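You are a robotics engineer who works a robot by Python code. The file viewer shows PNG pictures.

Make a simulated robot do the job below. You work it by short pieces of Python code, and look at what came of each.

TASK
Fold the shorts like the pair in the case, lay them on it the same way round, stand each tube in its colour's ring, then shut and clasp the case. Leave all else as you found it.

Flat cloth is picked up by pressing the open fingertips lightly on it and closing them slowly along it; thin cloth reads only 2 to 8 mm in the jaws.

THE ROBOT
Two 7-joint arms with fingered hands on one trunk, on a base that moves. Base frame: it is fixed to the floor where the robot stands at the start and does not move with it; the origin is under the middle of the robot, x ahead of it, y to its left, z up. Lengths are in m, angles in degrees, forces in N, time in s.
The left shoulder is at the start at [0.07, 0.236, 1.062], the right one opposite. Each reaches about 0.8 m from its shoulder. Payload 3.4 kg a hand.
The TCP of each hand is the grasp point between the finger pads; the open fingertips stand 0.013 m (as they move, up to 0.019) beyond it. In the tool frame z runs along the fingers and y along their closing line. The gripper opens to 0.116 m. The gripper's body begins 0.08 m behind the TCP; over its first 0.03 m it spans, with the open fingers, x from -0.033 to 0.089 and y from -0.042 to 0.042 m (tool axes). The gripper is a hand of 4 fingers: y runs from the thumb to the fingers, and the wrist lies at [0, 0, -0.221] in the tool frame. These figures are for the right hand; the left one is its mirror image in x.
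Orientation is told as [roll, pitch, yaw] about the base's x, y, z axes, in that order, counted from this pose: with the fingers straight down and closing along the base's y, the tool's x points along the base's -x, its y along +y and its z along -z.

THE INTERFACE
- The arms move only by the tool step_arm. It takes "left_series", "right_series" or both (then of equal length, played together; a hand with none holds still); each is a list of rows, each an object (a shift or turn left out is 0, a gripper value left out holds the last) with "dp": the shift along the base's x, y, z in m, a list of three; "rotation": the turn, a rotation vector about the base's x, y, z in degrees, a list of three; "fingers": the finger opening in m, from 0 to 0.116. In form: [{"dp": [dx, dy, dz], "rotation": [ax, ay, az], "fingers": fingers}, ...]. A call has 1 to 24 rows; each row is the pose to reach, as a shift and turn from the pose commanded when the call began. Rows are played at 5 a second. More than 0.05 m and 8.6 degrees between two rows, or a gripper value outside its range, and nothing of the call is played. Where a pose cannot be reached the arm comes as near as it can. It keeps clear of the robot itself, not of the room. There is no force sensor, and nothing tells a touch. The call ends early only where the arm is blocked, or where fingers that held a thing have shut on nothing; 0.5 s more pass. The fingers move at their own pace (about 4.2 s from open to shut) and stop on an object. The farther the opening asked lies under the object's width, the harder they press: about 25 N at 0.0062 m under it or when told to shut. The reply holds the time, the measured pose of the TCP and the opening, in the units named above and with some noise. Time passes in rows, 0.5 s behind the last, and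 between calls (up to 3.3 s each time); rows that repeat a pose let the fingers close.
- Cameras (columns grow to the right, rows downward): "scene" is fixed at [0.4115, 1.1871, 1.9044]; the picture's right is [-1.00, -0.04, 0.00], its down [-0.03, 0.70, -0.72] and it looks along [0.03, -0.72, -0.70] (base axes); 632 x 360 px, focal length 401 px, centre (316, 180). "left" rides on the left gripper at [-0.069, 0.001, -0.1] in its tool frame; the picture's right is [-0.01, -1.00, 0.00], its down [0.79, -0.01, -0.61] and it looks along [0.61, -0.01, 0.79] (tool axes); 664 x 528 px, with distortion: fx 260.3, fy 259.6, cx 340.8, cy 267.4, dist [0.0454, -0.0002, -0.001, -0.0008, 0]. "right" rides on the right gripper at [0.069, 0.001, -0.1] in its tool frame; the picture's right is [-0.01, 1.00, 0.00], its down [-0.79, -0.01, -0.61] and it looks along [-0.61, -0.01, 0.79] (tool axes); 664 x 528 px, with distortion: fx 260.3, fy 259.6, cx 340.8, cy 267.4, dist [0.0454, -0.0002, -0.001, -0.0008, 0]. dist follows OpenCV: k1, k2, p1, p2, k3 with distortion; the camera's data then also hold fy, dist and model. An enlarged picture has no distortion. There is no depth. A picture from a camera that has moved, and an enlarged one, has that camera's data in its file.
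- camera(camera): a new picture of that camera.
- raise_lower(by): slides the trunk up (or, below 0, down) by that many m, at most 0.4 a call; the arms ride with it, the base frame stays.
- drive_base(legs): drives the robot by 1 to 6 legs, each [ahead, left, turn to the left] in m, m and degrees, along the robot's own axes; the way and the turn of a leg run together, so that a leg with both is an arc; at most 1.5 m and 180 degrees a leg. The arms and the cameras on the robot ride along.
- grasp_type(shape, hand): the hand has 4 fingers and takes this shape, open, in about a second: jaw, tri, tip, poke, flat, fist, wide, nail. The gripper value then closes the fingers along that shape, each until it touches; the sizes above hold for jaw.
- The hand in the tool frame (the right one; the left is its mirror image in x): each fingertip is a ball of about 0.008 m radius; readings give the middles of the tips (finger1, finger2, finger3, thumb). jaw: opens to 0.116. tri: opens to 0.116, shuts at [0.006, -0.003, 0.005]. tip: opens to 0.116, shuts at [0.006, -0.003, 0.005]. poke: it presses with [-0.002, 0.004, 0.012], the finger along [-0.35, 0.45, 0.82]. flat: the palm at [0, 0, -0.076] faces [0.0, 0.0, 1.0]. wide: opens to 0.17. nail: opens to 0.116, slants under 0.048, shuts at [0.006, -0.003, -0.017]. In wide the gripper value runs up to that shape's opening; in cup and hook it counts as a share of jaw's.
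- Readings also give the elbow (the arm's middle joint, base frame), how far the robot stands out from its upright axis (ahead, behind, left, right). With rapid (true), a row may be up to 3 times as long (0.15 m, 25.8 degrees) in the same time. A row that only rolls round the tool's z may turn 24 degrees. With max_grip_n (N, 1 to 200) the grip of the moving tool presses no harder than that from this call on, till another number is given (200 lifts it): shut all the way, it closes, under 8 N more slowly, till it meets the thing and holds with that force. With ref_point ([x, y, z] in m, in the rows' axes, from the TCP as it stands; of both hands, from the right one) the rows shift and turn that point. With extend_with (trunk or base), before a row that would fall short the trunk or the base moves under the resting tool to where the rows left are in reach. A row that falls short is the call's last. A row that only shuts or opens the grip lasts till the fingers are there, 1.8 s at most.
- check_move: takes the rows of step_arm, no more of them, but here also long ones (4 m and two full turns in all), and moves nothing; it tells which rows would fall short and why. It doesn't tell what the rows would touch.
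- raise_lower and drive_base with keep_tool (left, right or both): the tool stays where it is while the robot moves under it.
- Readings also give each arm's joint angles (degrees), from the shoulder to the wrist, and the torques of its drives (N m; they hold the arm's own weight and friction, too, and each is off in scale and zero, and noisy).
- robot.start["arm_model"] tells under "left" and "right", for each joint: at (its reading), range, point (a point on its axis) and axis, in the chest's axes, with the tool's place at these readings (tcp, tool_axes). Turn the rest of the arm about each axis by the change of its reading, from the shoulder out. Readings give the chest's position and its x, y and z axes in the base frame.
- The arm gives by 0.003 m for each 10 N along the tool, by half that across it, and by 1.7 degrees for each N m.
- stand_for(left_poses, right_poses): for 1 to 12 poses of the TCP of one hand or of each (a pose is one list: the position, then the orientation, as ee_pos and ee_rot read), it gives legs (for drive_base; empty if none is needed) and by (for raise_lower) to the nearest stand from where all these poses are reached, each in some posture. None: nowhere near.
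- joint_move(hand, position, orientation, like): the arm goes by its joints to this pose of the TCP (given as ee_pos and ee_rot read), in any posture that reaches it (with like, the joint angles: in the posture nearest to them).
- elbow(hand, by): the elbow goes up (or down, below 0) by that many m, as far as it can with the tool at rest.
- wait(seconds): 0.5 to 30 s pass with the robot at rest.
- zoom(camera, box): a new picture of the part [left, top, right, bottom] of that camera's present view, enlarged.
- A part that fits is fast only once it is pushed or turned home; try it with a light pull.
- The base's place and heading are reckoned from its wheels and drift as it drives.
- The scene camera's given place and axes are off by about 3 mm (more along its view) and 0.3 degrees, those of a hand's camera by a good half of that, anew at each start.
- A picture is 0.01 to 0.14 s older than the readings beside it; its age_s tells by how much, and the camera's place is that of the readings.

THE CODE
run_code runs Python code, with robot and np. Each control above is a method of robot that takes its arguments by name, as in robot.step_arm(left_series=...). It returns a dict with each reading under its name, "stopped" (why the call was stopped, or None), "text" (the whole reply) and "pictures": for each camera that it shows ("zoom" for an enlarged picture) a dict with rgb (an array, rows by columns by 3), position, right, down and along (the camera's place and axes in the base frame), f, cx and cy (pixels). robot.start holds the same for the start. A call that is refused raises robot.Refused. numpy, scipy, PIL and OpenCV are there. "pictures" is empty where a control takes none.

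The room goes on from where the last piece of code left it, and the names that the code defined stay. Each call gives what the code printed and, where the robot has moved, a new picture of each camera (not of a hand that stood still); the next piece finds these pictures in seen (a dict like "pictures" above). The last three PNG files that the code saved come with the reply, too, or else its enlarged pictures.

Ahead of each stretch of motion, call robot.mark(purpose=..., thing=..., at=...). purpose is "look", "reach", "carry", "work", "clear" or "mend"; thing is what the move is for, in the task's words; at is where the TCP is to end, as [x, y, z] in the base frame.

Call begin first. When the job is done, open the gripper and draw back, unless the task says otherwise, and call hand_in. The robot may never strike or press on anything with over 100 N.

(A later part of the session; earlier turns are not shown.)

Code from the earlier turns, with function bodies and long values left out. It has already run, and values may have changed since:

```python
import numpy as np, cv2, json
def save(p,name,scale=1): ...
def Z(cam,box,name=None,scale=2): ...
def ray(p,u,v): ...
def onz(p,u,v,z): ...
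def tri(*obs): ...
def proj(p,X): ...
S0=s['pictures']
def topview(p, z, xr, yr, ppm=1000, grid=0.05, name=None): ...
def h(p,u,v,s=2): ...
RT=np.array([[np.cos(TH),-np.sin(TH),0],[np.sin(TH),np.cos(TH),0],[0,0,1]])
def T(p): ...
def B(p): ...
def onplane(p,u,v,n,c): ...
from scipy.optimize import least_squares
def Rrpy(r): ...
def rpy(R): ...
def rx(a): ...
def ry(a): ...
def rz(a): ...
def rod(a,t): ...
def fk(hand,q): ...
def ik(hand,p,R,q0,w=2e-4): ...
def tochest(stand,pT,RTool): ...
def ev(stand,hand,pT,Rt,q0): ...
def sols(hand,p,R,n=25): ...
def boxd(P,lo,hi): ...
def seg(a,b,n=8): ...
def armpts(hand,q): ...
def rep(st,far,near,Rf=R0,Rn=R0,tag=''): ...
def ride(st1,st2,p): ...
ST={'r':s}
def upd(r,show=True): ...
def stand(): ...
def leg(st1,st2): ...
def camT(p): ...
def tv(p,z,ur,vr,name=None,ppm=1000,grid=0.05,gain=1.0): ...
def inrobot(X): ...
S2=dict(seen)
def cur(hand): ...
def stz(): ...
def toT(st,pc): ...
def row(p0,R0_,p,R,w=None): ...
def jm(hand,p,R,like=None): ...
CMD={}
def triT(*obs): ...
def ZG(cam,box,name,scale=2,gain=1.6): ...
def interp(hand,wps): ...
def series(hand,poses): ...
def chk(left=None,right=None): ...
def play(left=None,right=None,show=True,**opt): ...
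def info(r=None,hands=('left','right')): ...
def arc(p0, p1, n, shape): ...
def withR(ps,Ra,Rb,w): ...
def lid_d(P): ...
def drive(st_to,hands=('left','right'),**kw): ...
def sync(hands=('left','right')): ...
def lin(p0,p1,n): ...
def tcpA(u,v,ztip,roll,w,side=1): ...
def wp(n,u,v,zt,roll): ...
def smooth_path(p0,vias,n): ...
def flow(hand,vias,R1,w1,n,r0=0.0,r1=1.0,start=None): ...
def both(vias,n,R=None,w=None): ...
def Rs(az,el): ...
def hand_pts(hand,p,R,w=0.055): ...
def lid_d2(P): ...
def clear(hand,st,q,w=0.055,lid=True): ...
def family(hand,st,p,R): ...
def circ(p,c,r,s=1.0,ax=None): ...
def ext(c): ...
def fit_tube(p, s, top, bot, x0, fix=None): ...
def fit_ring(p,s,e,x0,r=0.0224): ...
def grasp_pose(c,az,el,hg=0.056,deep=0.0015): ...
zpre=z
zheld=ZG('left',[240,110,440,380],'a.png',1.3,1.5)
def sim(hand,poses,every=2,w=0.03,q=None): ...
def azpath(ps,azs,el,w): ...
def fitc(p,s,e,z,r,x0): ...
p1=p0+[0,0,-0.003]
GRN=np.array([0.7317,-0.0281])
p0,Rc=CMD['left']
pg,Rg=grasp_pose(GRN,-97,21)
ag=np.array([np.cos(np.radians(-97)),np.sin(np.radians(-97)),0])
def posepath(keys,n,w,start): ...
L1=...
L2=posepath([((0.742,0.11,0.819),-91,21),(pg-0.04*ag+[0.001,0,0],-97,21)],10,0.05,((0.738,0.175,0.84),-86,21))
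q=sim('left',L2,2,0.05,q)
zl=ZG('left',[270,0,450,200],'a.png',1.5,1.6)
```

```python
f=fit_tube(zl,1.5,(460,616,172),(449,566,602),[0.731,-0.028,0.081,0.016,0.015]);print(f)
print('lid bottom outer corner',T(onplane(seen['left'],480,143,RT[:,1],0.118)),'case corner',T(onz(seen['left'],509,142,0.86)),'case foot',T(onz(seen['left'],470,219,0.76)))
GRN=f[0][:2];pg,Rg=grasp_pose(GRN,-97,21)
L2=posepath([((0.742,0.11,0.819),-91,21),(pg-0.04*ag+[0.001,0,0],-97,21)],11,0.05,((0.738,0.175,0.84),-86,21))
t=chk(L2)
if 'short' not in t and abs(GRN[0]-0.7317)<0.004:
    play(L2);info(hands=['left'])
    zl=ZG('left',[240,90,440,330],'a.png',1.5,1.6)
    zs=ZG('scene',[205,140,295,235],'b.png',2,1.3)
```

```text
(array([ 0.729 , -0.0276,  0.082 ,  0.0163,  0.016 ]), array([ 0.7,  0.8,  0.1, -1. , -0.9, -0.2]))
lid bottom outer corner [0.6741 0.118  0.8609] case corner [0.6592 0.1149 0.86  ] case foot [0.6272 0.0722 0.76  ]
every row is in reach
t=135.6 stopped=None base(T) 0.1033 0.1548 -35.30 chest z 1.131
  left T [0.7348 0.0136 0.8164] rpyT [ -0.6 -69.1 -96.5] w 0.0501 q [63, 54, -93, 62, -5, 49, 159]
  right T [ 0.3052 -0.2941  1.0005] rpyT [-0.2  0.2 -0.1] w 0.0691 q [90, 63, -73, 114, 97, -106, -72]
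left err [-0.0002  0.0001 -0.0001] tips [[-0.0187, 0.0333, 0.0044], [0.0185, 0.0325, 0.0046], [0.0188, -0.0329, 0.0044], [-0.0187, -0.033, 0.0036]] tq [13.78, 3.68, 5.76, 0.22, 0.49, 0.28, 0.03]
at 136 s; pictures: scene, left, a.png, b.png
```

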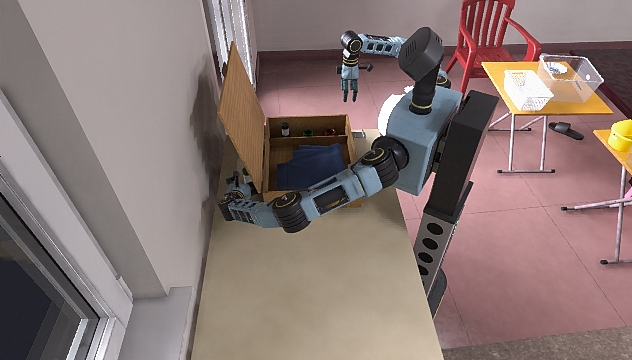

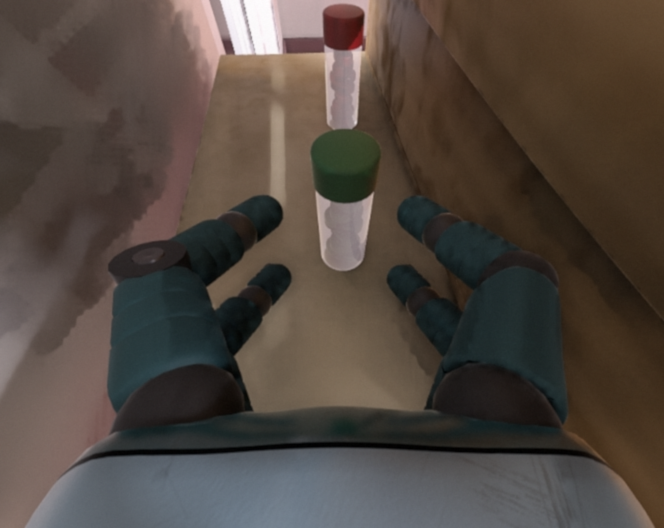

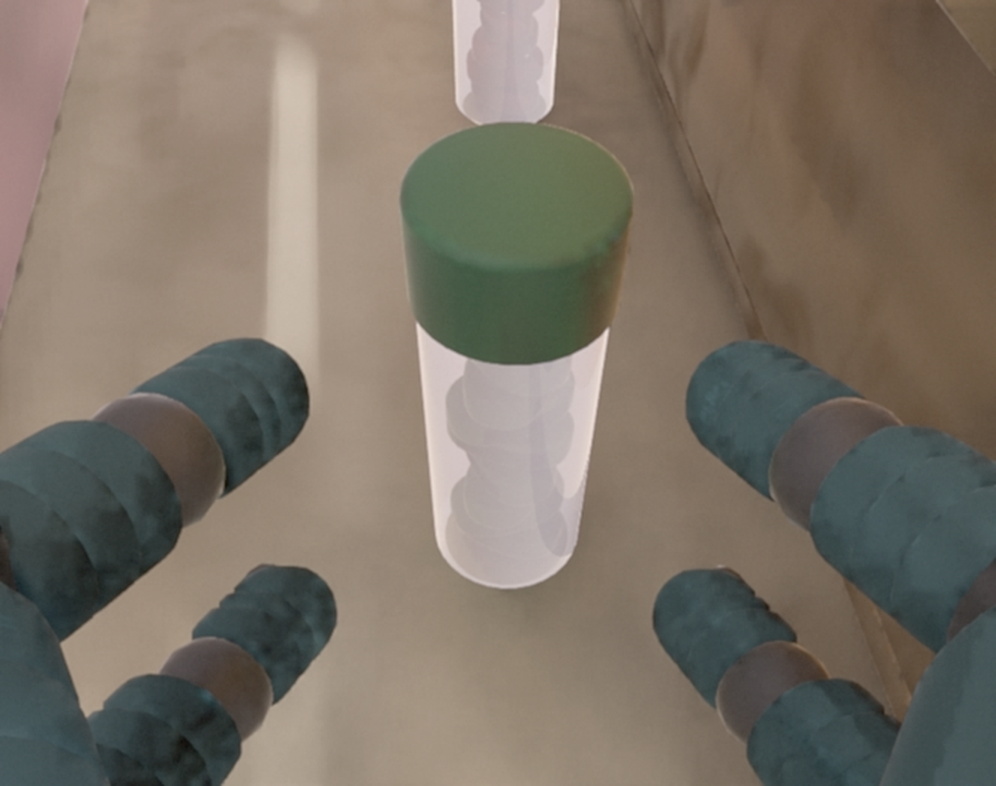

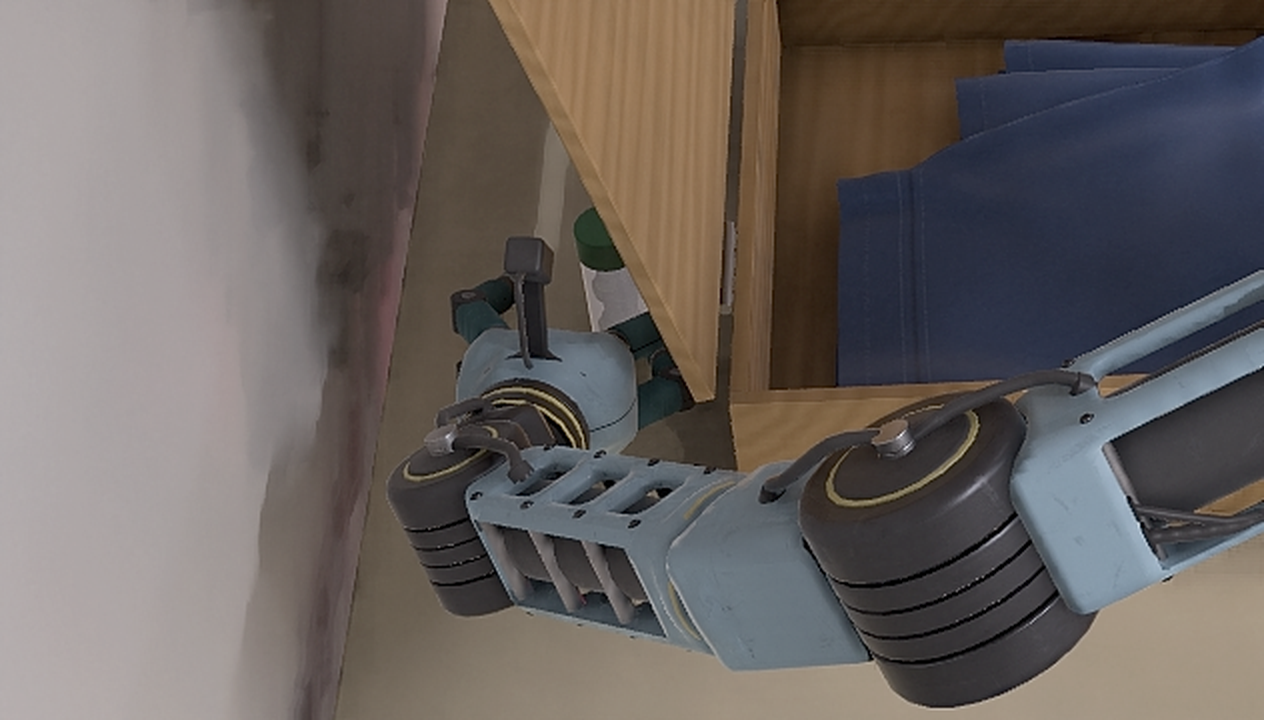

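```python
f=fit_tube(zl,1.5,(400,634,122),(435,578,589),[0.729,-0.028,0.081,0.016,0.015]);print(f)
zred=ZG('left',[290,0,400,135],'b.png',1.2,1.6)
GRN=f[0][:2];pg,Rg=grasp_pose(GRN,-97,21)
play(flow('left',[pg],Rg,0.05,6));info(hands=['left'])
z=ZG('left',[240,110,440,380],'a.png',1.3,1.5)
```

```text
(array([ 0.7285, -0.0268,  0.0822,  0.0163,  0.0158]), array([ 0.,  0.,  0., -0., -0., -0.]))
t=137.4 stopped=None base(T) 0.1033 0.1548 -35.30 chest z 1.131
  left T [ 0.7284 -0.0256  0.8166] rpyT [ -0.6 -69.1 -96.5] w 0.0501 q [64, 49, -93, 60, -6, 45, 161]
  right T [ 0.3051 -0.2941  1.0005] rpyT [-0.2  0.2 -0.1] w 0.0691 q [90, 63, -73, 114, 97, -106, -72]
left err [-0.0002 -0.0002  0.0001] tips [[-0.0187, 0.0333, 0.0044], [0.0185, 0.0325, 0.0046], [0.0188, -0.0329, 0.0044], [-0.0187, -0.033, 0.0036]] tq [15.0, 2.68, 5.74, 0.4, 0.44, 0.23, 0.09]
at 137 s; pictures: scene, left, b.png, a.png
```

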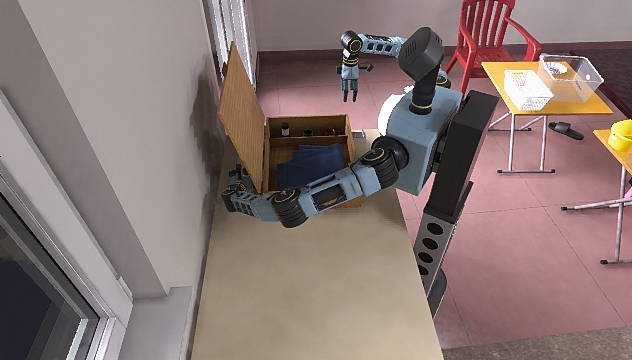

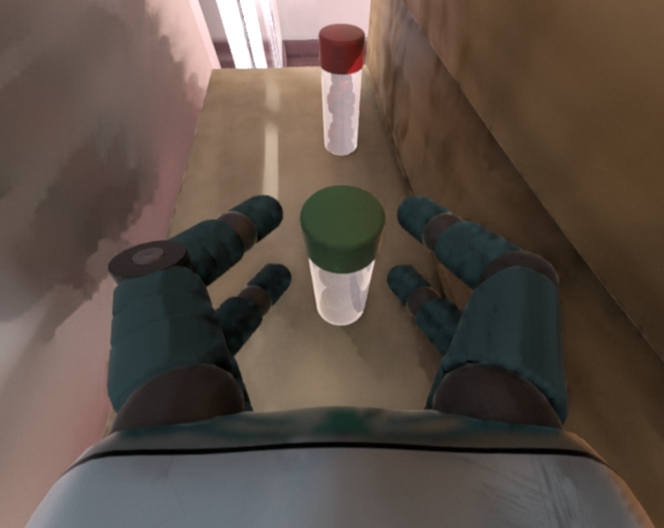

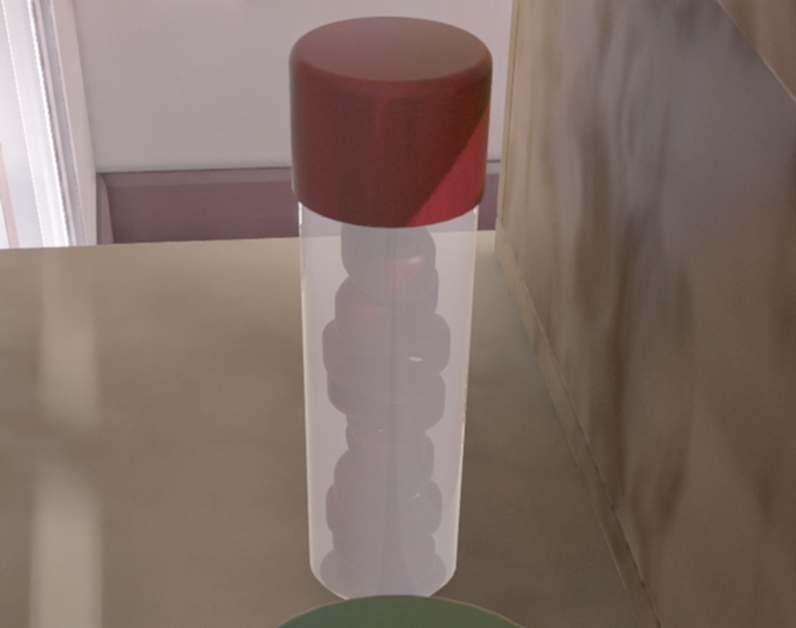

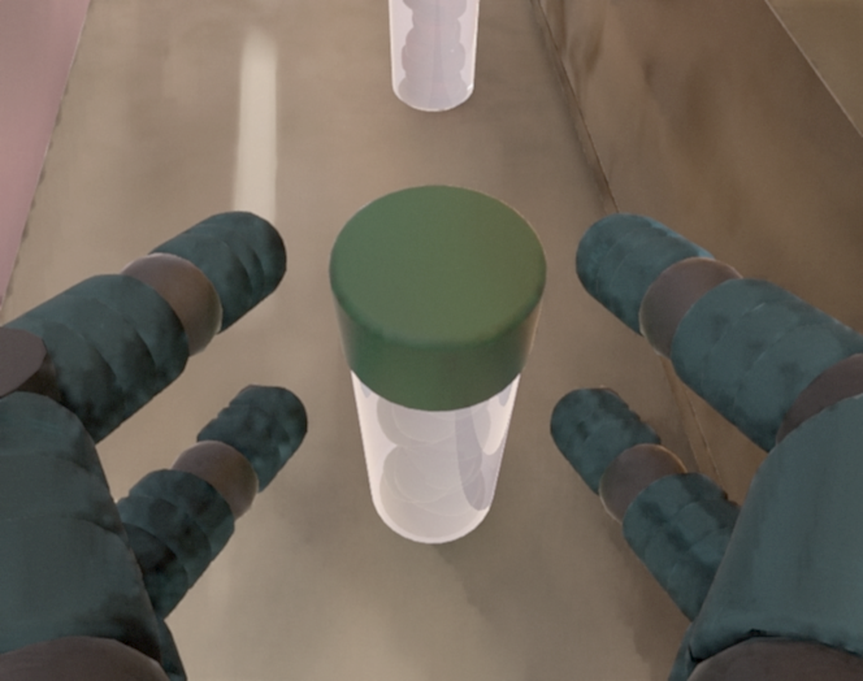

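```python
fr=fit_tube(zred,1.2,(289,493,16),(309,457,None),[0.712,-0.195],fix=(0.082,0.0163,0.0158));print('red',fr)
print('case BR foot',T(onz(*h(zred,496,258,1.2),0.76)))
play([(pg,Rg,0.0)]*2,max_grip_n=10);info(hands=['left'])
z=ZG('left',[240,110,440,380],'a.png',1.3,1.5)
zred2=ZG('left',[290,10,400,165],'b.png',1.2,1.6)
```

```text
red (array([ 0.7082, -0.1964]), array([ 1.1, -1.1,  0.3,  0.5, -0.5]))
case BR foot [ 0.6592 -0.3405  0.76  ]
t=139.3 stopped=None base(T) 0.1033 0.1548 -35.30 chest z 1.131
  left T [ 0.7283 -0.0256  0.817 ] rpyT [ -0.5 -69.  -96.6] w 0.0241 q [64, 49, -93, 60, -6, 45, 161]
  right T [ 0.305  -0.2941  1.0005] rpyT [-0.2  0.2 -0.1] w 0.0691 q [90, 63, -73, 114, 97, -106, -72]
left err [-0.0003 -0.0002  0.0005] tips [[-0.0193, 0.0184, 0.0039], [0.0187, 0.021, 0.0049], [0.0188, -0.02, 0.004], [-0.019, -0.0168, 0.003]] tq [14.17, 3.02, 4.93, 0.33, 0.27, 0.22, 0.12]
at 139 s; pictures: scene, left, a.png, b.png
```

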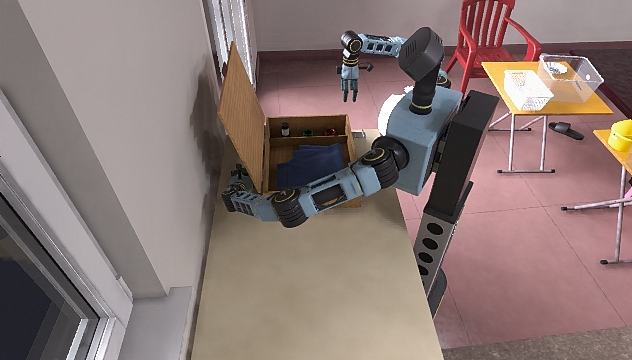

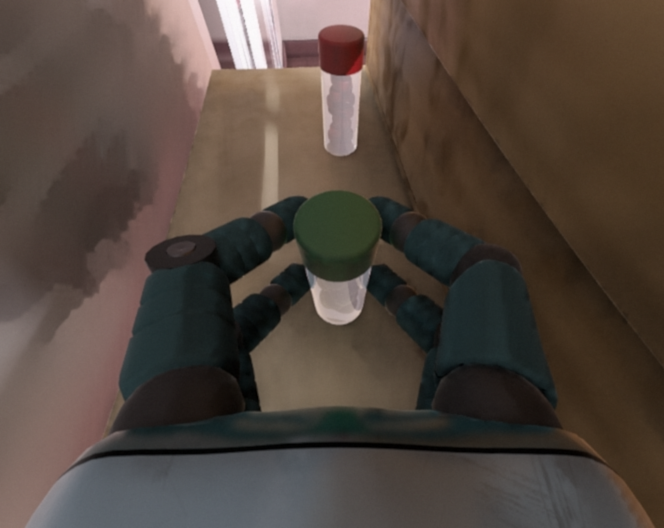

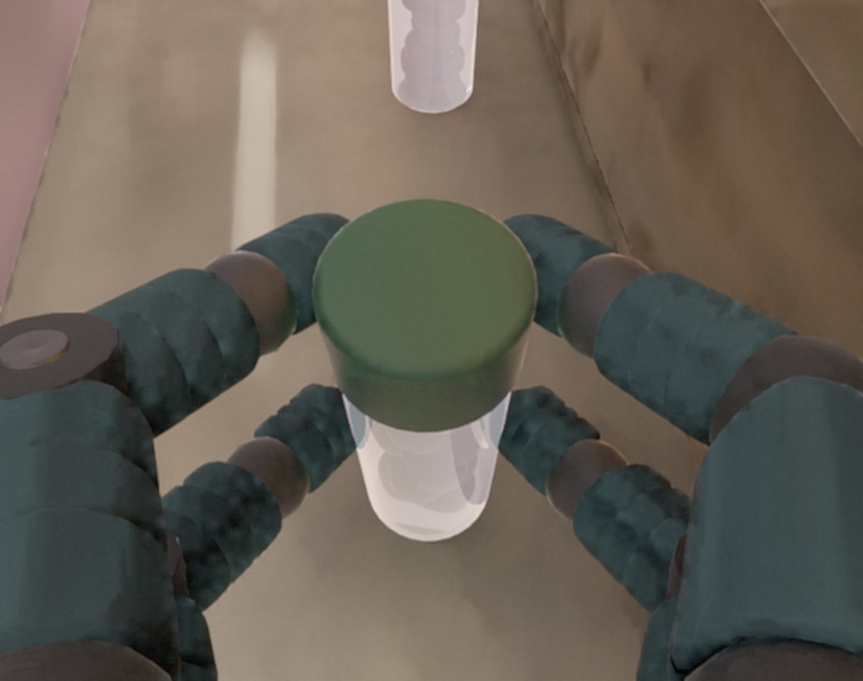

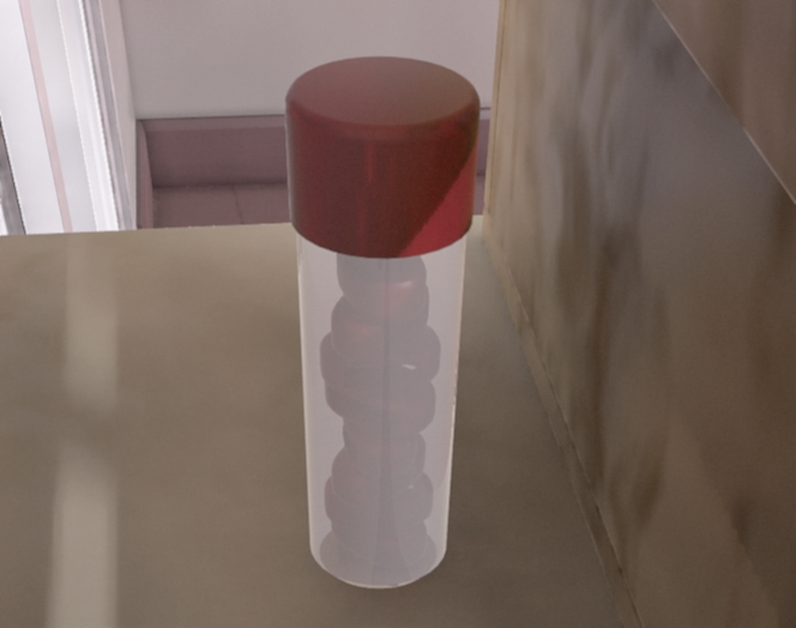

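```python
RED=np.array([0.7082,-0.1964])
p0,Rc=CMD['left']
pe,Re=grasp_pose((0.4752,-0.2975),-80,24);pe[2]=0.877
L1=posepath([(p0+[0.004,0.018,0.007],-97,21),((0.742,0.10,0.826),-92,21),((0.735,0.175,0.86),-85,22),((0.66,0.20,0.925),-80,22),((0.575,0.11,0.945),-78,23),((0.50,-0.10,0.935),-79,24),((0.478,-0.25,0.903),-80,24),(pe,-80,24)],34,0.0,(p0,-97,21))
q=sim('left',L1,2,0.025);sim('left',[(pe-[0,0,0.045],Re,0)],1,0.05,q)
print(np.linalg.norm(np.diff([x[0] for x in L1],axis=0),axis=1).max())
t=chk(L1[1::2]+[(pe-[0,0,0.045],Re,0)])
```

```text
2 [ 0.733 -0.007  0.824] [ 64.  52. -93.  61.  -6.  47. 161.] 0.0000 {'case': 0.024, 'lid': 0.01, 'wall': 0.047, 'table': 0.035}
4 [0.737 0.025 0.825] [ 63.  56. -93.  63.  -5.  49. 159.] 0.0000 {'case': 0.028, 'lid': 0.013, 'wall': 0.046, 'table': 0.036}
6 [0.741 0.07  0.825] [ 61.  63. -92.  67.  -4.  49. 157.] 0.0000 {'case': 0.031, 'lid': 0.015, 'wall': 0.05, 'table': 0.037}
8 [0.742 0.116 0.828] [ 59.  71. -92.  71.  -1.  49. 155.] 0.0000 {'case': 0.037, 'lid': 0.023, 'wall': 0.06, 'table': 0.04}
10 [0.738 0.162 0.849] [ 59.  81. -92.  80.   0.  47. 155.] 0.0000 {'case': 0.057, 'lid': 0.041, 'wall': 0.074, 'table': 0.06}
12 [0.721 0.186 0.88 ] [ 60.  91. -91.  92.   0.  43. 158.] 0.0000 {'case': 0.066, 'lid': 0.042, 'wall': 0.093, 'table': 0.091}
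14 [0.671 0.199 0.92 ] [ 60. 106. -90. 110.   0.  36. 159.] 0.0000 {'case': 0.077, 'lid': 0.055, 'wall': 0.145, 'table': 0.131}
16 [0.625 0.179 0.936] [ 60. 113. -90. 125.   0.  27. 160.] 0.0000 {'case': 0.07, 'lid': 0.051, 'wall': 0.192, 'table': 0.148}
18 [0.581 0.12  0.945] [ 57. 110. -86. 138.  -1.  11. 163.] 0.0000 {'case': 0.055, 'lid': 0.066, 'wall': 0.237, 'table': 0.156}
20 [0.549 0.057 0.944] [ 43.  98. -70. 143.   7.  -6. 157.] 0.0000 {'case': 0.065, 'lid': 0.087, 'wall': 0.269, 'table': 0.156}
22 [ 0.522 -0.015  0.941] [ 53.  79. -77. 142.  17. -25. 146.] 0.0000 {'case': 0.073, 'lid': 0.112, 'wall': 0.295, 'table': 0.152}
24 [ 0.503 -0.085  0.936] [ 55.  60. -78. 134.  16. -37. 145.] 0.0000 {'case': 0.082, 'lid': 0.129, 'wall': 0.265, 'table': 0.148}
26 [ 0.491 -0.147  0.929] [ 57.  45. -79. 124.  15. -41. 145.] 0.0000 {'case': 0.098, 'lid': 0.138, 'wall': 0.256, 'table': 0.141}
28 [ 0.483 -0.202  0.917] [ 58.  33. -80. 113.  15. -41. 144.] 0.0000 {'case': 0.086, 'lid': 0.143, 'wall': 0.261, 'table': 0.129}
30 [ 0.478 -0.246  0.904] [ 59.  24. -81. 102.  14. -40. 144.] 0.0000 {'case': 0.065, 'lid': 0.14, 'wall': 0.272, 'table': 0.116}
32 [ 0.476 -0.276  0.891] [ 58.  17. -81.  94.  13. -37. 144.] 0.0000 {'case': 0.047, 'lid': 0.134, 'wall': 0.284, 'table': 0.102}
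34 [ 0.475 -0.296  0.877] [ 58.  13. -82.  87.  12. -34. 143.] 0.0000 {'case': 0.025, 'lid': 0.135, 'wall': 0.295, 'table': 0.089}
1 [ 0.475 -0.296  0.832] [ 53.  11. -82.  81.   5. -29. 145.] 0.0000 {'case': 0.005, 'lid': 0.135, 'wall': 0.311, 'table': 0.044}
0.0388452250175137
every row is in reach
at 139 s; pictures: scene
```

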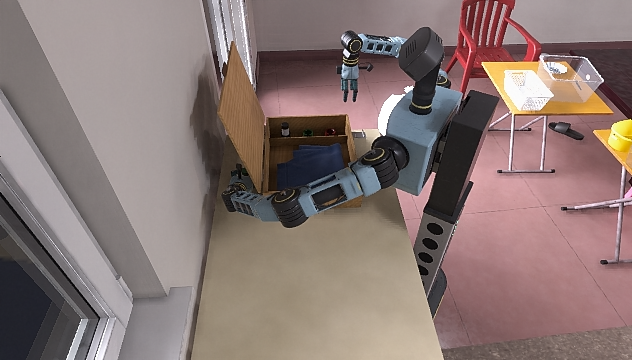

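```python
L1=posepath([(p0+[0.004,0.018,0.007],-97,21),((0.742,0.10,0.826),-92,21),((0.735,0.175,0.86),-85,22),((0.665,0.20,0.925),-80,22),((0.588,0.11,0.945),-79,23),((0.548,-0.08,0.937),-80,24),((0.487,-0.245,0.905),-80,24),(pe,-80,24)],34,0.0,(p0,-97,21))
t=chk(L1[1::2])
if 'short' not in t:
    robot.mark(purpose='carry',thing='green tube',at=B(pe-[0,0,0.045]).tolist())
    play(L1);info(hands=['left']);print(T(ST['r']['left_elbow']))
    zl=ZG('left',[260,170,420,380],'a.png',1.5,1.8)
    zr=ZG('right',[300,235,385,320],'b.png',1.5,1.8)
```

```text
left hand would fall short: row 11, 12, 13, 14, 15, 16, 17 (row 11: joint 1, 7 at its end (1 is at the shoulder); short by 0.007 m and 0.0 degrees; another posture of the arm reaches the last pose; with extend_with the robot looks for a place from which the rows are in reach)
at 139 s; pictures: scene
```

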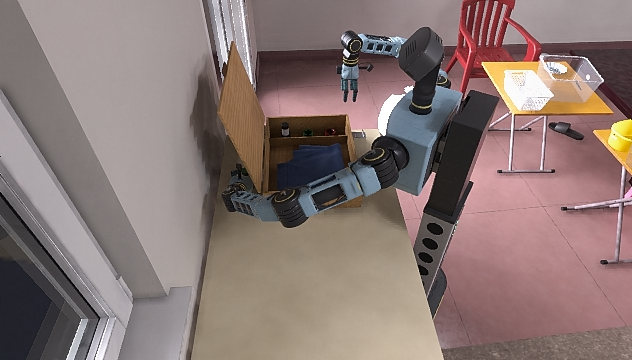

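```python
pm=np.array([0.739,0.16,0.85])
La=posepath([(p0+[0.004,0.018,0.007],-97,21),((0.742,0.10,0.826),-92,21),(pm,-87,22)],11,0.0,(p0,-97,21))
t=chk(La)
if 'short' not in t:
    robot.mark(purpose='carry',thing='green tube',at=B(pe-[0,0,0.045]).tolist())
    play(La);info(hands=['left'])
    cands={}
    for k,(a1,a2,um) in enumerate([(-78,-78,0.56),(-74,-76,0.55),(-84,-84,0.555),(-70,-72,0.55)]):
        cands[k]=posepath([((0.725,0.187,0.89),-83,22),((0.665,0.198,0.93),-80,22),((0.585,0.11,0.945),a1,22),((um,-0.09,0.935),a2,22),((0.492,-0.245,0.903),-79,23),(pe,-80,24)],24,0.0,(pm,-87,22))
        print(k,np.linalg.norm(np.diff([x[0] for x in cands[k]],axis=0),axis=1).max().round(3));chk(cands[k])
```

```text
every row is in reach
t=142.0 stopped=None base(T) 0.1033 0.1548 -35.30 chest z 1.131
  left T [0.7391 0.16   0.85  ] rpyT [ -0.2 -67.8 -86.7] w 0.0241 q [59, 81, -90, 81, -2, 47, 157]
  right T [ 0.3054 -0.2938  1.0006] rpyT [-0.2  0.2 -0.1] w 0.0691 q [90, 63, -73, 114, 97, -106, -72]
left err [0.0001 0.     0.    ] tips [[-0.0193, 0.0159, 0.0035], [0.0187, 0.021, 0.0049], [0.0188, -0.02, 0.004], [-0.0193, -0.0166, 0.0029]] tq [9.56, 6.58, 6.24, 0.06, 0.41, 0.49, 0.15]
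0 0.044
every row is in reach
1 0.044
every row is in reach
2 0.044
left hand would fall short: row 14, 15, 16, 17, 18, 19, 20, 21, 22, 23, 24 (row 14: joint 1, 7 at its end (1 is at the shoulder); short by 0.039 m and 0.0 degrees; another posture of the arm reaches the last pose; with extend_with the robot looks for a place from which the rows are in reach)
3 0.045
every row is in reach
at 142 s; pictures: scene, left
```

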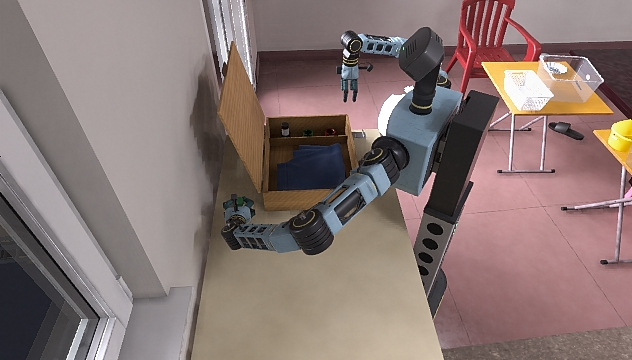

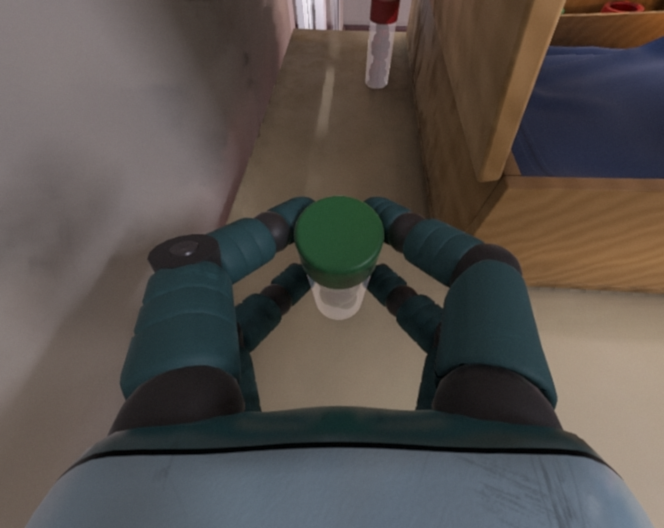

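```python
zl=ZG('left',[260,170,420,380],'a.png',1.5,1.8)
zs=ZG('scene',[205,175,275,245],'b.png',2,1.3)
```

```text
at 142 s; pictures: a.png, b.png
```

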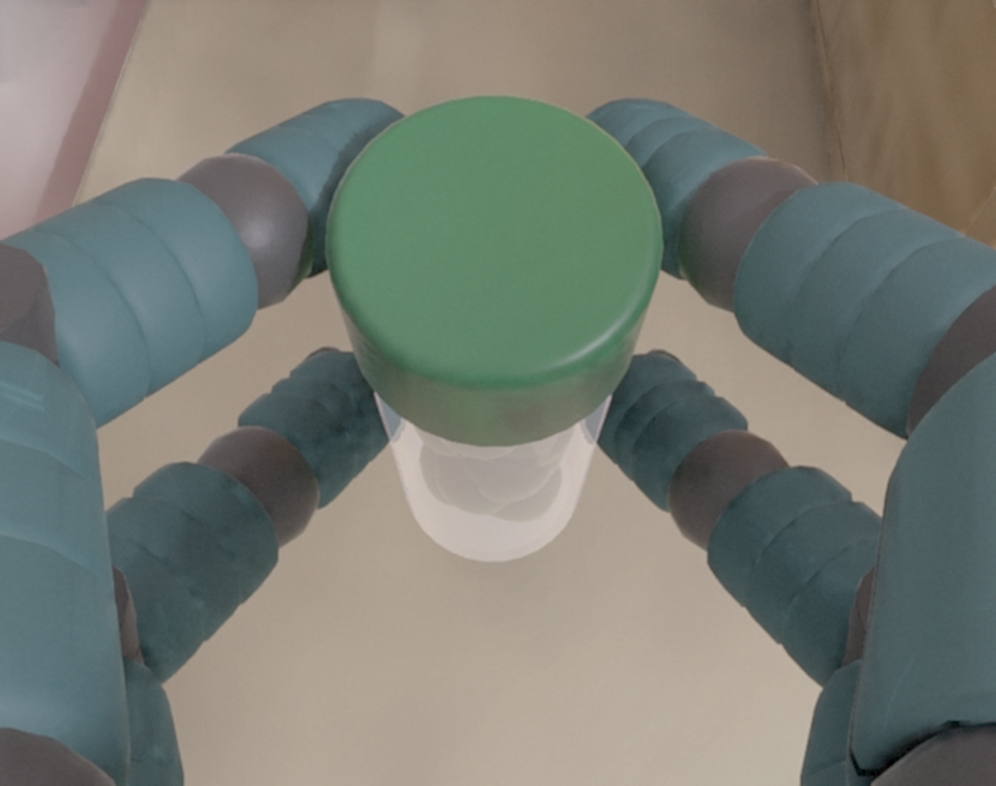

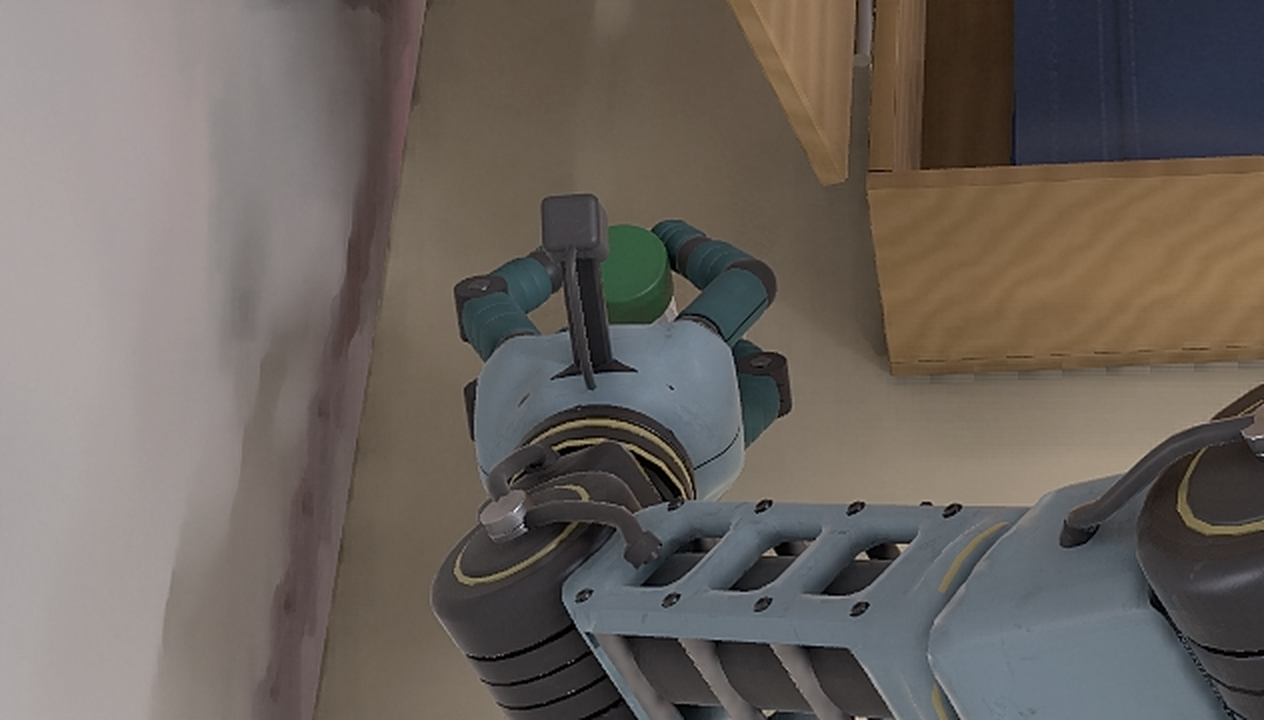

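```python
def fit_held(p,s,top,capb,bot,x0):
    def f(x):
        ax=np.array([x[3],x[4],1.]);ax/=np.linalg.norm(ax);c=x[:3]
        a=ext(circ(p,c+0.0812*ax,0.0163,s,ax));m=ext(circ(p,c+0.062*ax,0.0163,s,ax));b=ext(circ(p,c,0.0158,s,ax))
        return np.array([a[0]-top[0],a[1]-top[1],a[2]-top[2],m[3]-capb,0.5*(b[0]-bot[0]),0.5*(b[1]-bot[1]),b[3]-bot[2]])
    o=least_squares(f,[*x0,0,0]);ax=np.array([*o.x[3:],1]);ax/=np.linalg.norm(ax);return o.x[:3],ax,o.fun.round(1)
p,R=cur('left');c,ax,res=fit_held(zl,1.5,(326,662,96),446,(409,584,562),p-[0,0,0.056])
print('foot',c,'axis',ax,res,'tool: foot',R.T@(c-p),'axis',R.T@ax,'el for upright',np.degrees(np.arctan2(-(R.T@ax)[2],-(R.T@ax)[0])))
# reference: the black tube as it was held, and standing before the grip
for nm,zz,top,cb,bot in (('pre',zpre,(332,549,186),412,(374,494,538)),('held',zheld,(317,539,191),421,(370,492,537))):
    c,a,res=fit_held(zz,1.3,top,cb,bot,(0.739,0.134,0.76));print(nm,c,a,res)
```

```text
foot [0.7399 0.156  0.7947] axis [0.0015 0.1262 0.992 ] [ 2.  -1.9 -1.8  1.9 -1.5  1.5 -0.2] tool: foot [0.0497 0.0007 0.0247] axis [-0.8709  0.007  -0.4914] el for upright 29.43621807038473
pre [0.7393 0.1347 0.7602] [ 0.0011 -0.016   0.9999] [ 1.4 -1.4 -1.3  1.2 -0.7  0.8  0.1]
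held [0.74   0.1346 0.7611] [0.0133 0.0176 0.9998] [ 1.8 -1.8 -1.8  1.7 -0.4  0.3  0.1]
at 142 s; pictures: none, as the robot has not moved
```

```python
upd(robot.wait(seconds=1.0));info(hands=['left'])
zl=ZG('left',[260,170,420,380],'a.png',1.5,1.8)
```

```text
t=143.0 stopped=None base(T) 0.1033 0.1548 -35.30 chest z 1.131
  left T [0.7389 0.1599 0.85  ] rpyT [ -0.3 -67.8 -86.8] w 0.0231 q [59, 81, -90, 81, -2, 47, 157]
  right T [ 0.3054 -0.2938  1.0006] rpyT [-0.2  0.2 -0.1] w 0.0691 q [90, 63, -73, 114, 97, -106, -72]
left err [-0.0001 -0.0001  0.    ] tips [[-0.0193, 0.0159, 0.0035], [0.0187, 0.021, 0.0049], [0.0188, -0.02, 0.004], [-0.0193, -0.0166, 0.0029]] tq [8.92, 6.16, 6.09, -0.15, 0.47, 0.4, 0.08]
at 143 s; pictures: scene, a.png
```

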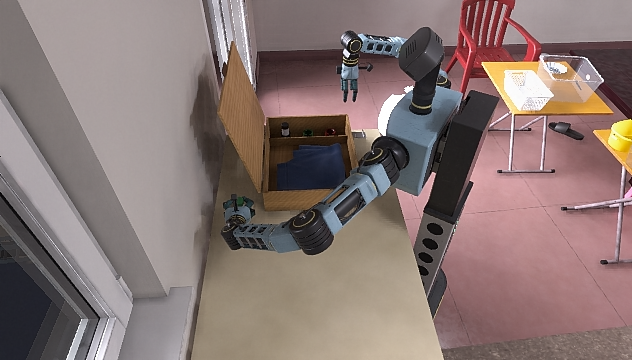

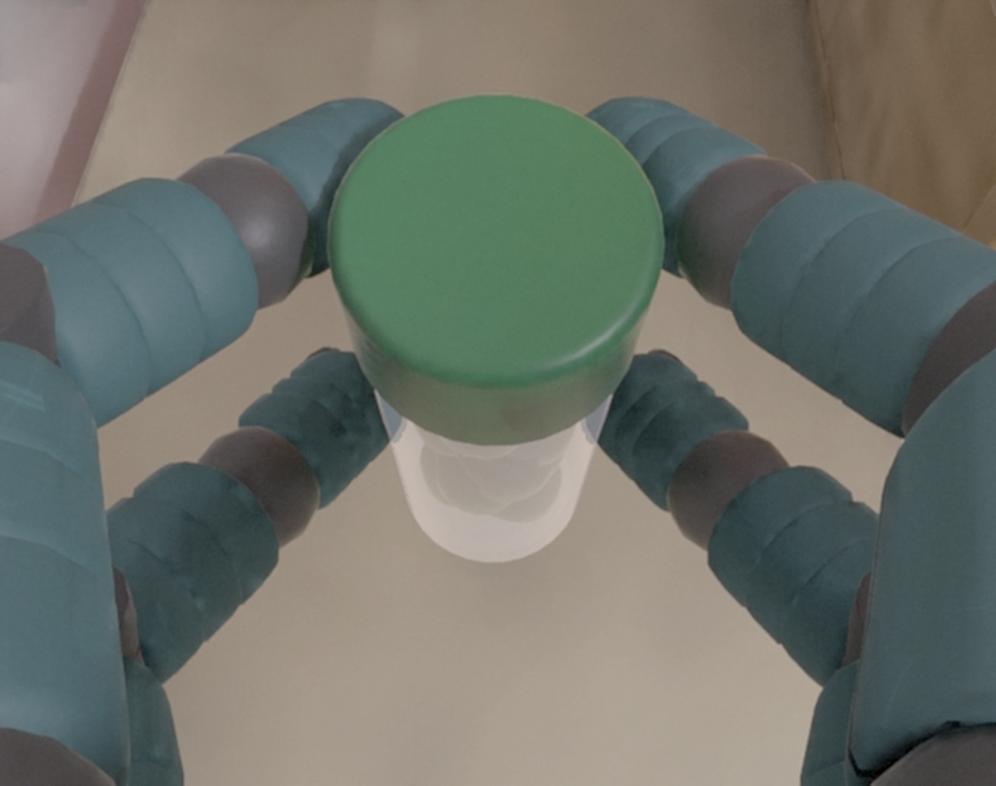

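```python
FT=np.array([0.0497,0.0007,0.0247]);Re=Rs(-80,30);pe=np.array([0.4763,-0.299,0.816])-Re@FT
for a1,a2,um in [(-74,-76,0.55),(-70,-72,0.55)]:
    Lb=posepath([((0.725,0.187,0.89),-83,22),((0.665,0.198,0.93),-80,22),((0.585,0.11,0.945),a1,22),((um,-0.09,0.935),a2,24),((0.492,-0.245,0.903),-79,29),(pe,-80,30)],24,0.0,(pm,-87,22))
    t=chk(Lb)
    if 'short' not in t: break
if 'short' not in t:
    play(Lb);info(hands=['left']);print(T(ST['r']['left_elbow']))
    zl=ZG('left',[260,170,420,380],'a.png',1.5,1.8)
    zr=ZG('right',[300,235,385,320],'b.png',1.5,1.8)
```

```text
every row is in reach
t=148.9 stopped=None base(T) 0.1033 0.1548 -35.30 chest z 1.131
  left T [ 0.4753 -0.3037  0.8713] rpyT [  0.  -60.1 -80. ] w 0.0213 q [64, 10, -86, 84, 22, -38, 140]
  right T [ 0.3045 -0.2952  1.0001] rpyT [-0.1  0.1 -0.1] w 0.0691 q [90, 63, -73, 114, 97, -106, -72]
left err [-0.0009 -0.0012 -0.0001] tips [[-0.0193, 0.0159, 0.0035], [0.0192, 0.0216, 0.0043], [0.0188, -0.02, 0.004], [-0.0184, -0.0154, 0.0035]] tq [14.88, -1.99, 6.65, 1.86, -0.25, 0.56, 0.02]
[0.5101 0.1834 1.012 ]
at 149 s; pictures: scene, left, a.png, b.png
```

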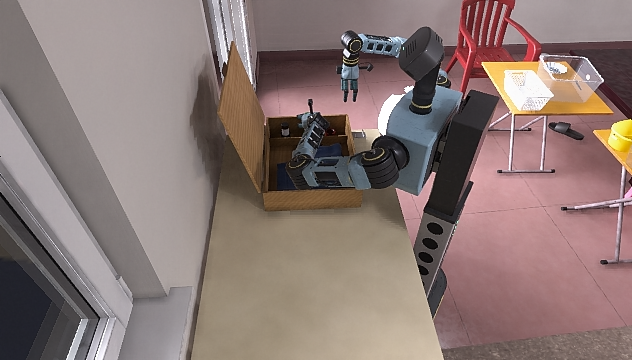

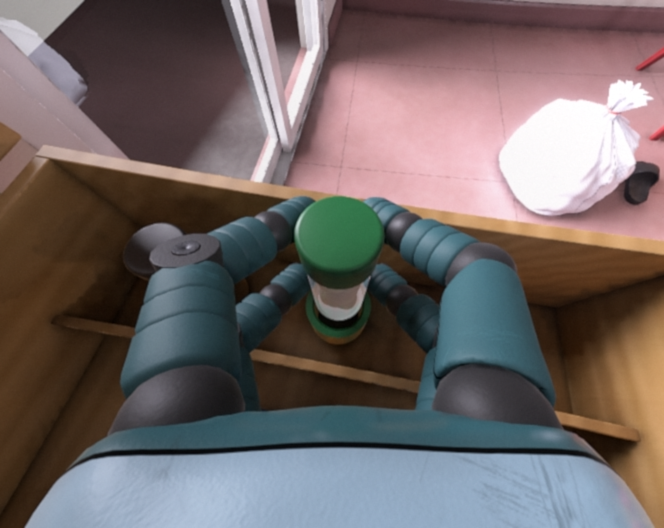

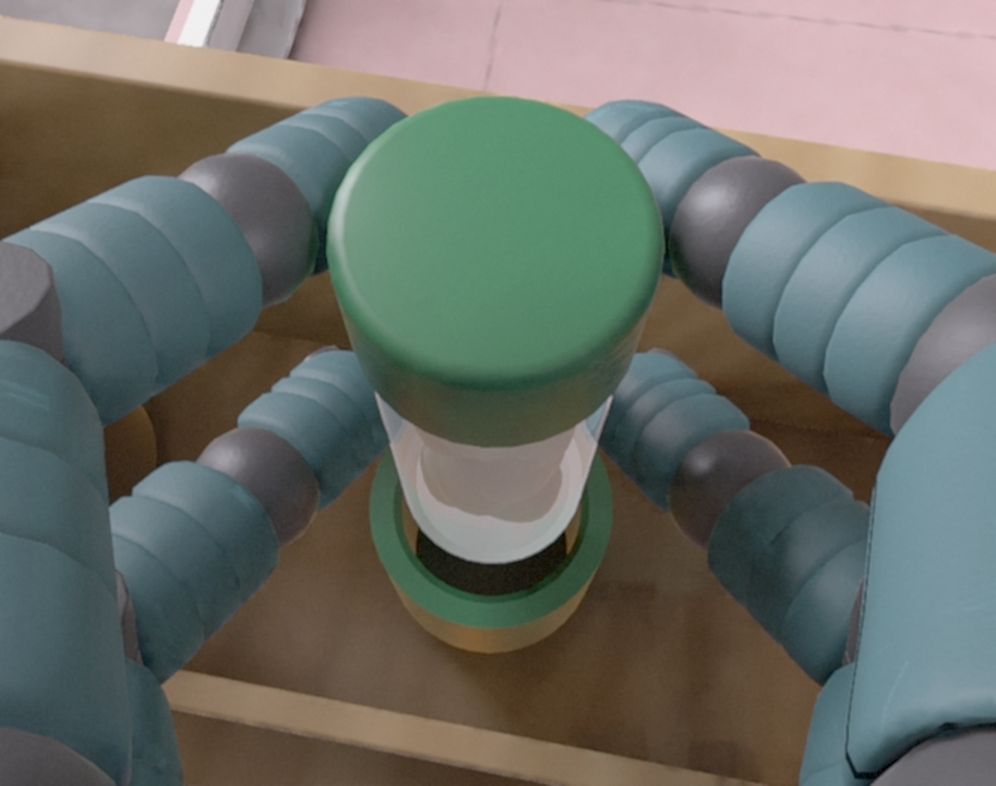

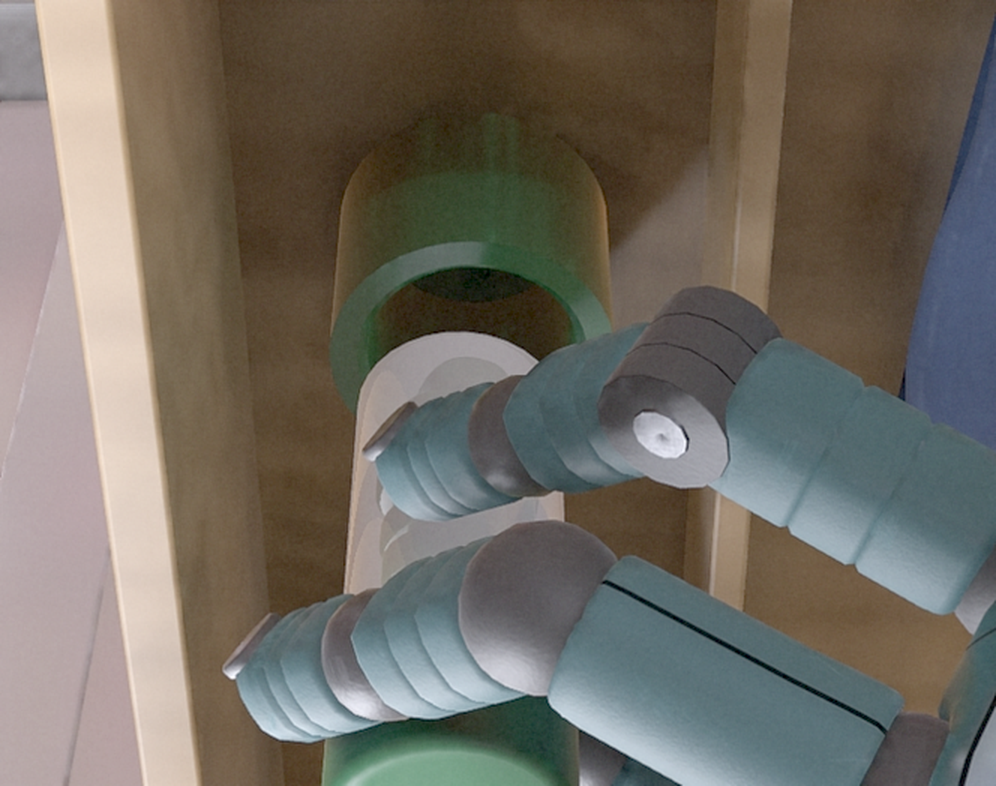

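```python
p0,Rc=CMD['left'];p1=p0+[0.0005,0.002,-0.011]
play(flow('left',[p1],None,0.0,3));info(hands=['left'])
zl=ZG('left',[290,250,390,370],'a.png',1.2,1.8)
zr=ZG('right',[308,240,378,310],'b.png',1.2,1.8)
```

```text
t=150.1 stopped=None base(T) 0.1033 0.1548 -35.30 chest z 1.131
  left T [ 0.4767 -0.301   0.8605] rpyT [ -0.1 -60.1 -80. ] w 0.0223 q [62, 10, -86, 83, 21, -37, 141]
  right T [ 0.3045 -0.2951  1.0002] rpyT [-0.1  0.1 -0.1] w 0.0691 q [90, 63, -73, 114, 97, -106, -72]
left err [ 0.     -0.0005  0.0001] tips [[-0.0193, 0.0159, 0.0035], [0.0192, 0.0216, 0.0043], [0.0188, -0.02, 0.004], [-0.0195, -0.015, 0.0027]] tq [14.7, -2.41, 6.56, 1.65, -0.26, 0.61, 0.06]
at 150 s; pictures: scene, left, a.png, b.png
```

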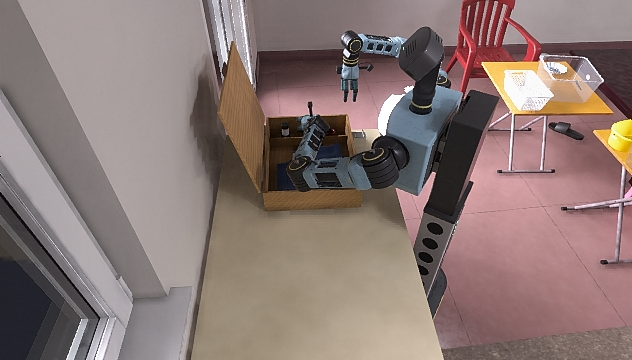

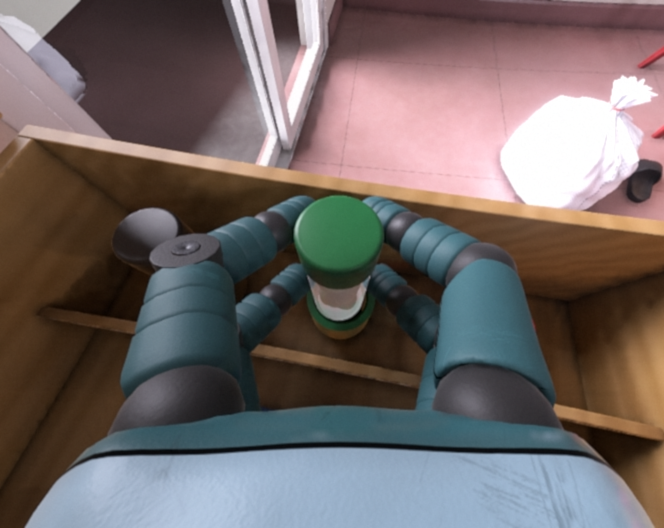

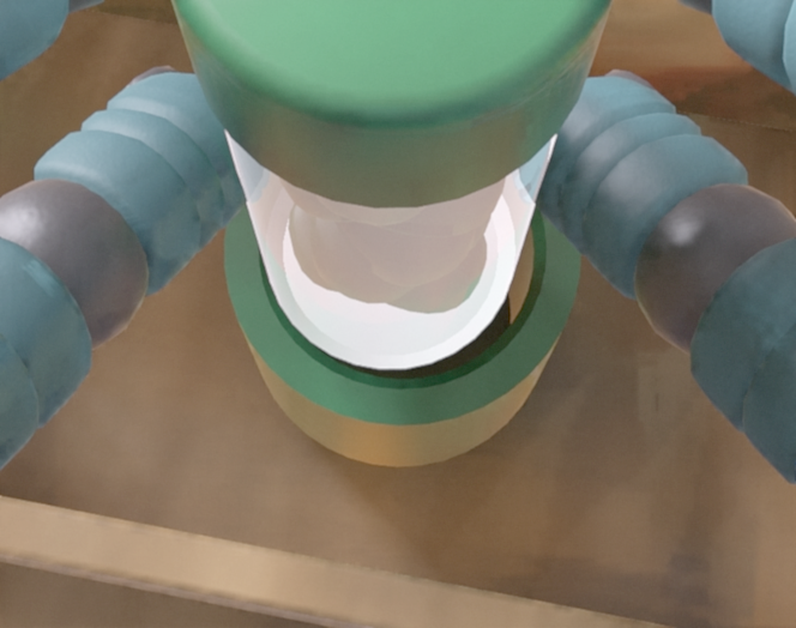

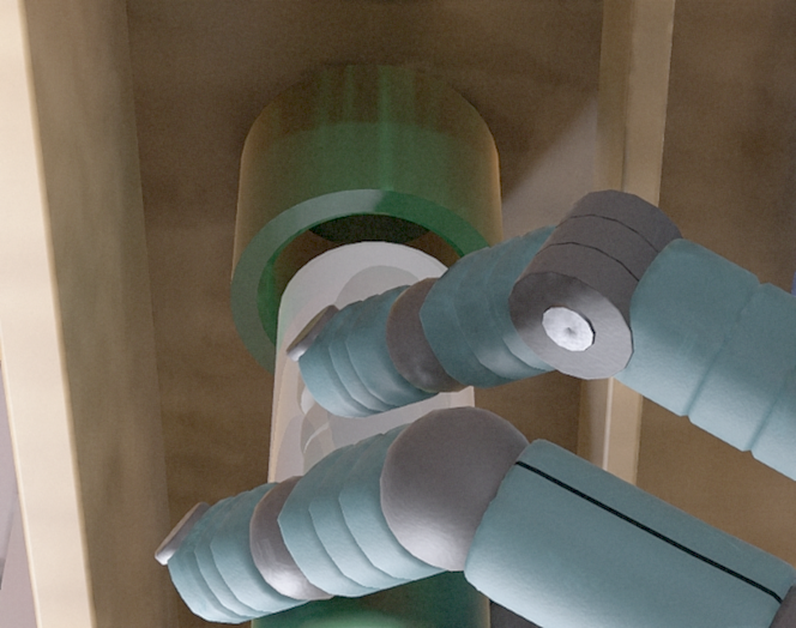

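```python
p0,Rc=CMD['left'];p1=p0+[-0.0017,-0.0008,0]
L=interp('left',[(2,p1+[0,0,-0.001],None,None),(7,p1+[0,0,-0.0275],None,None)])
play(L);info(hands=['left'])
zl=ZG('left',[260,170,420,380],'a.png',1.2,1.8)
zr=ZG('right',[295,235,385,325],'b.png',1.2,1.8)
```

```text
t=152.4 stopped=None base(T) 0.1033 0.1548 -35.30 chest z 1.131
  left T [ 0.475  -0.3011  0.8331] rpyT [ -0.1 -60.1 -80. ] w 0.0221 q [60, 9, -86, 80, 17, -34, 142]
  right T [ 0.3045 -0.2951  1.0002] rpyT [-0.1  0.1 -0.1] w 0.0691 q [90, 63, -73, 114, 97, -106, -72]
left err [-0.      0.0002  0.0002] tips [[-0.0193, 0.0159, 0.0035], [0.0192, 0.0216, 0.0043], [0.0188, -0.02, 0.004], [-0.0192, -0.015, 0.0034]] tq [13.98, -3.51, 6.11, 1.69, -0.31, 0.58, 0.07]
at 152 s; pictures: scene, left, a.png, b.png
```

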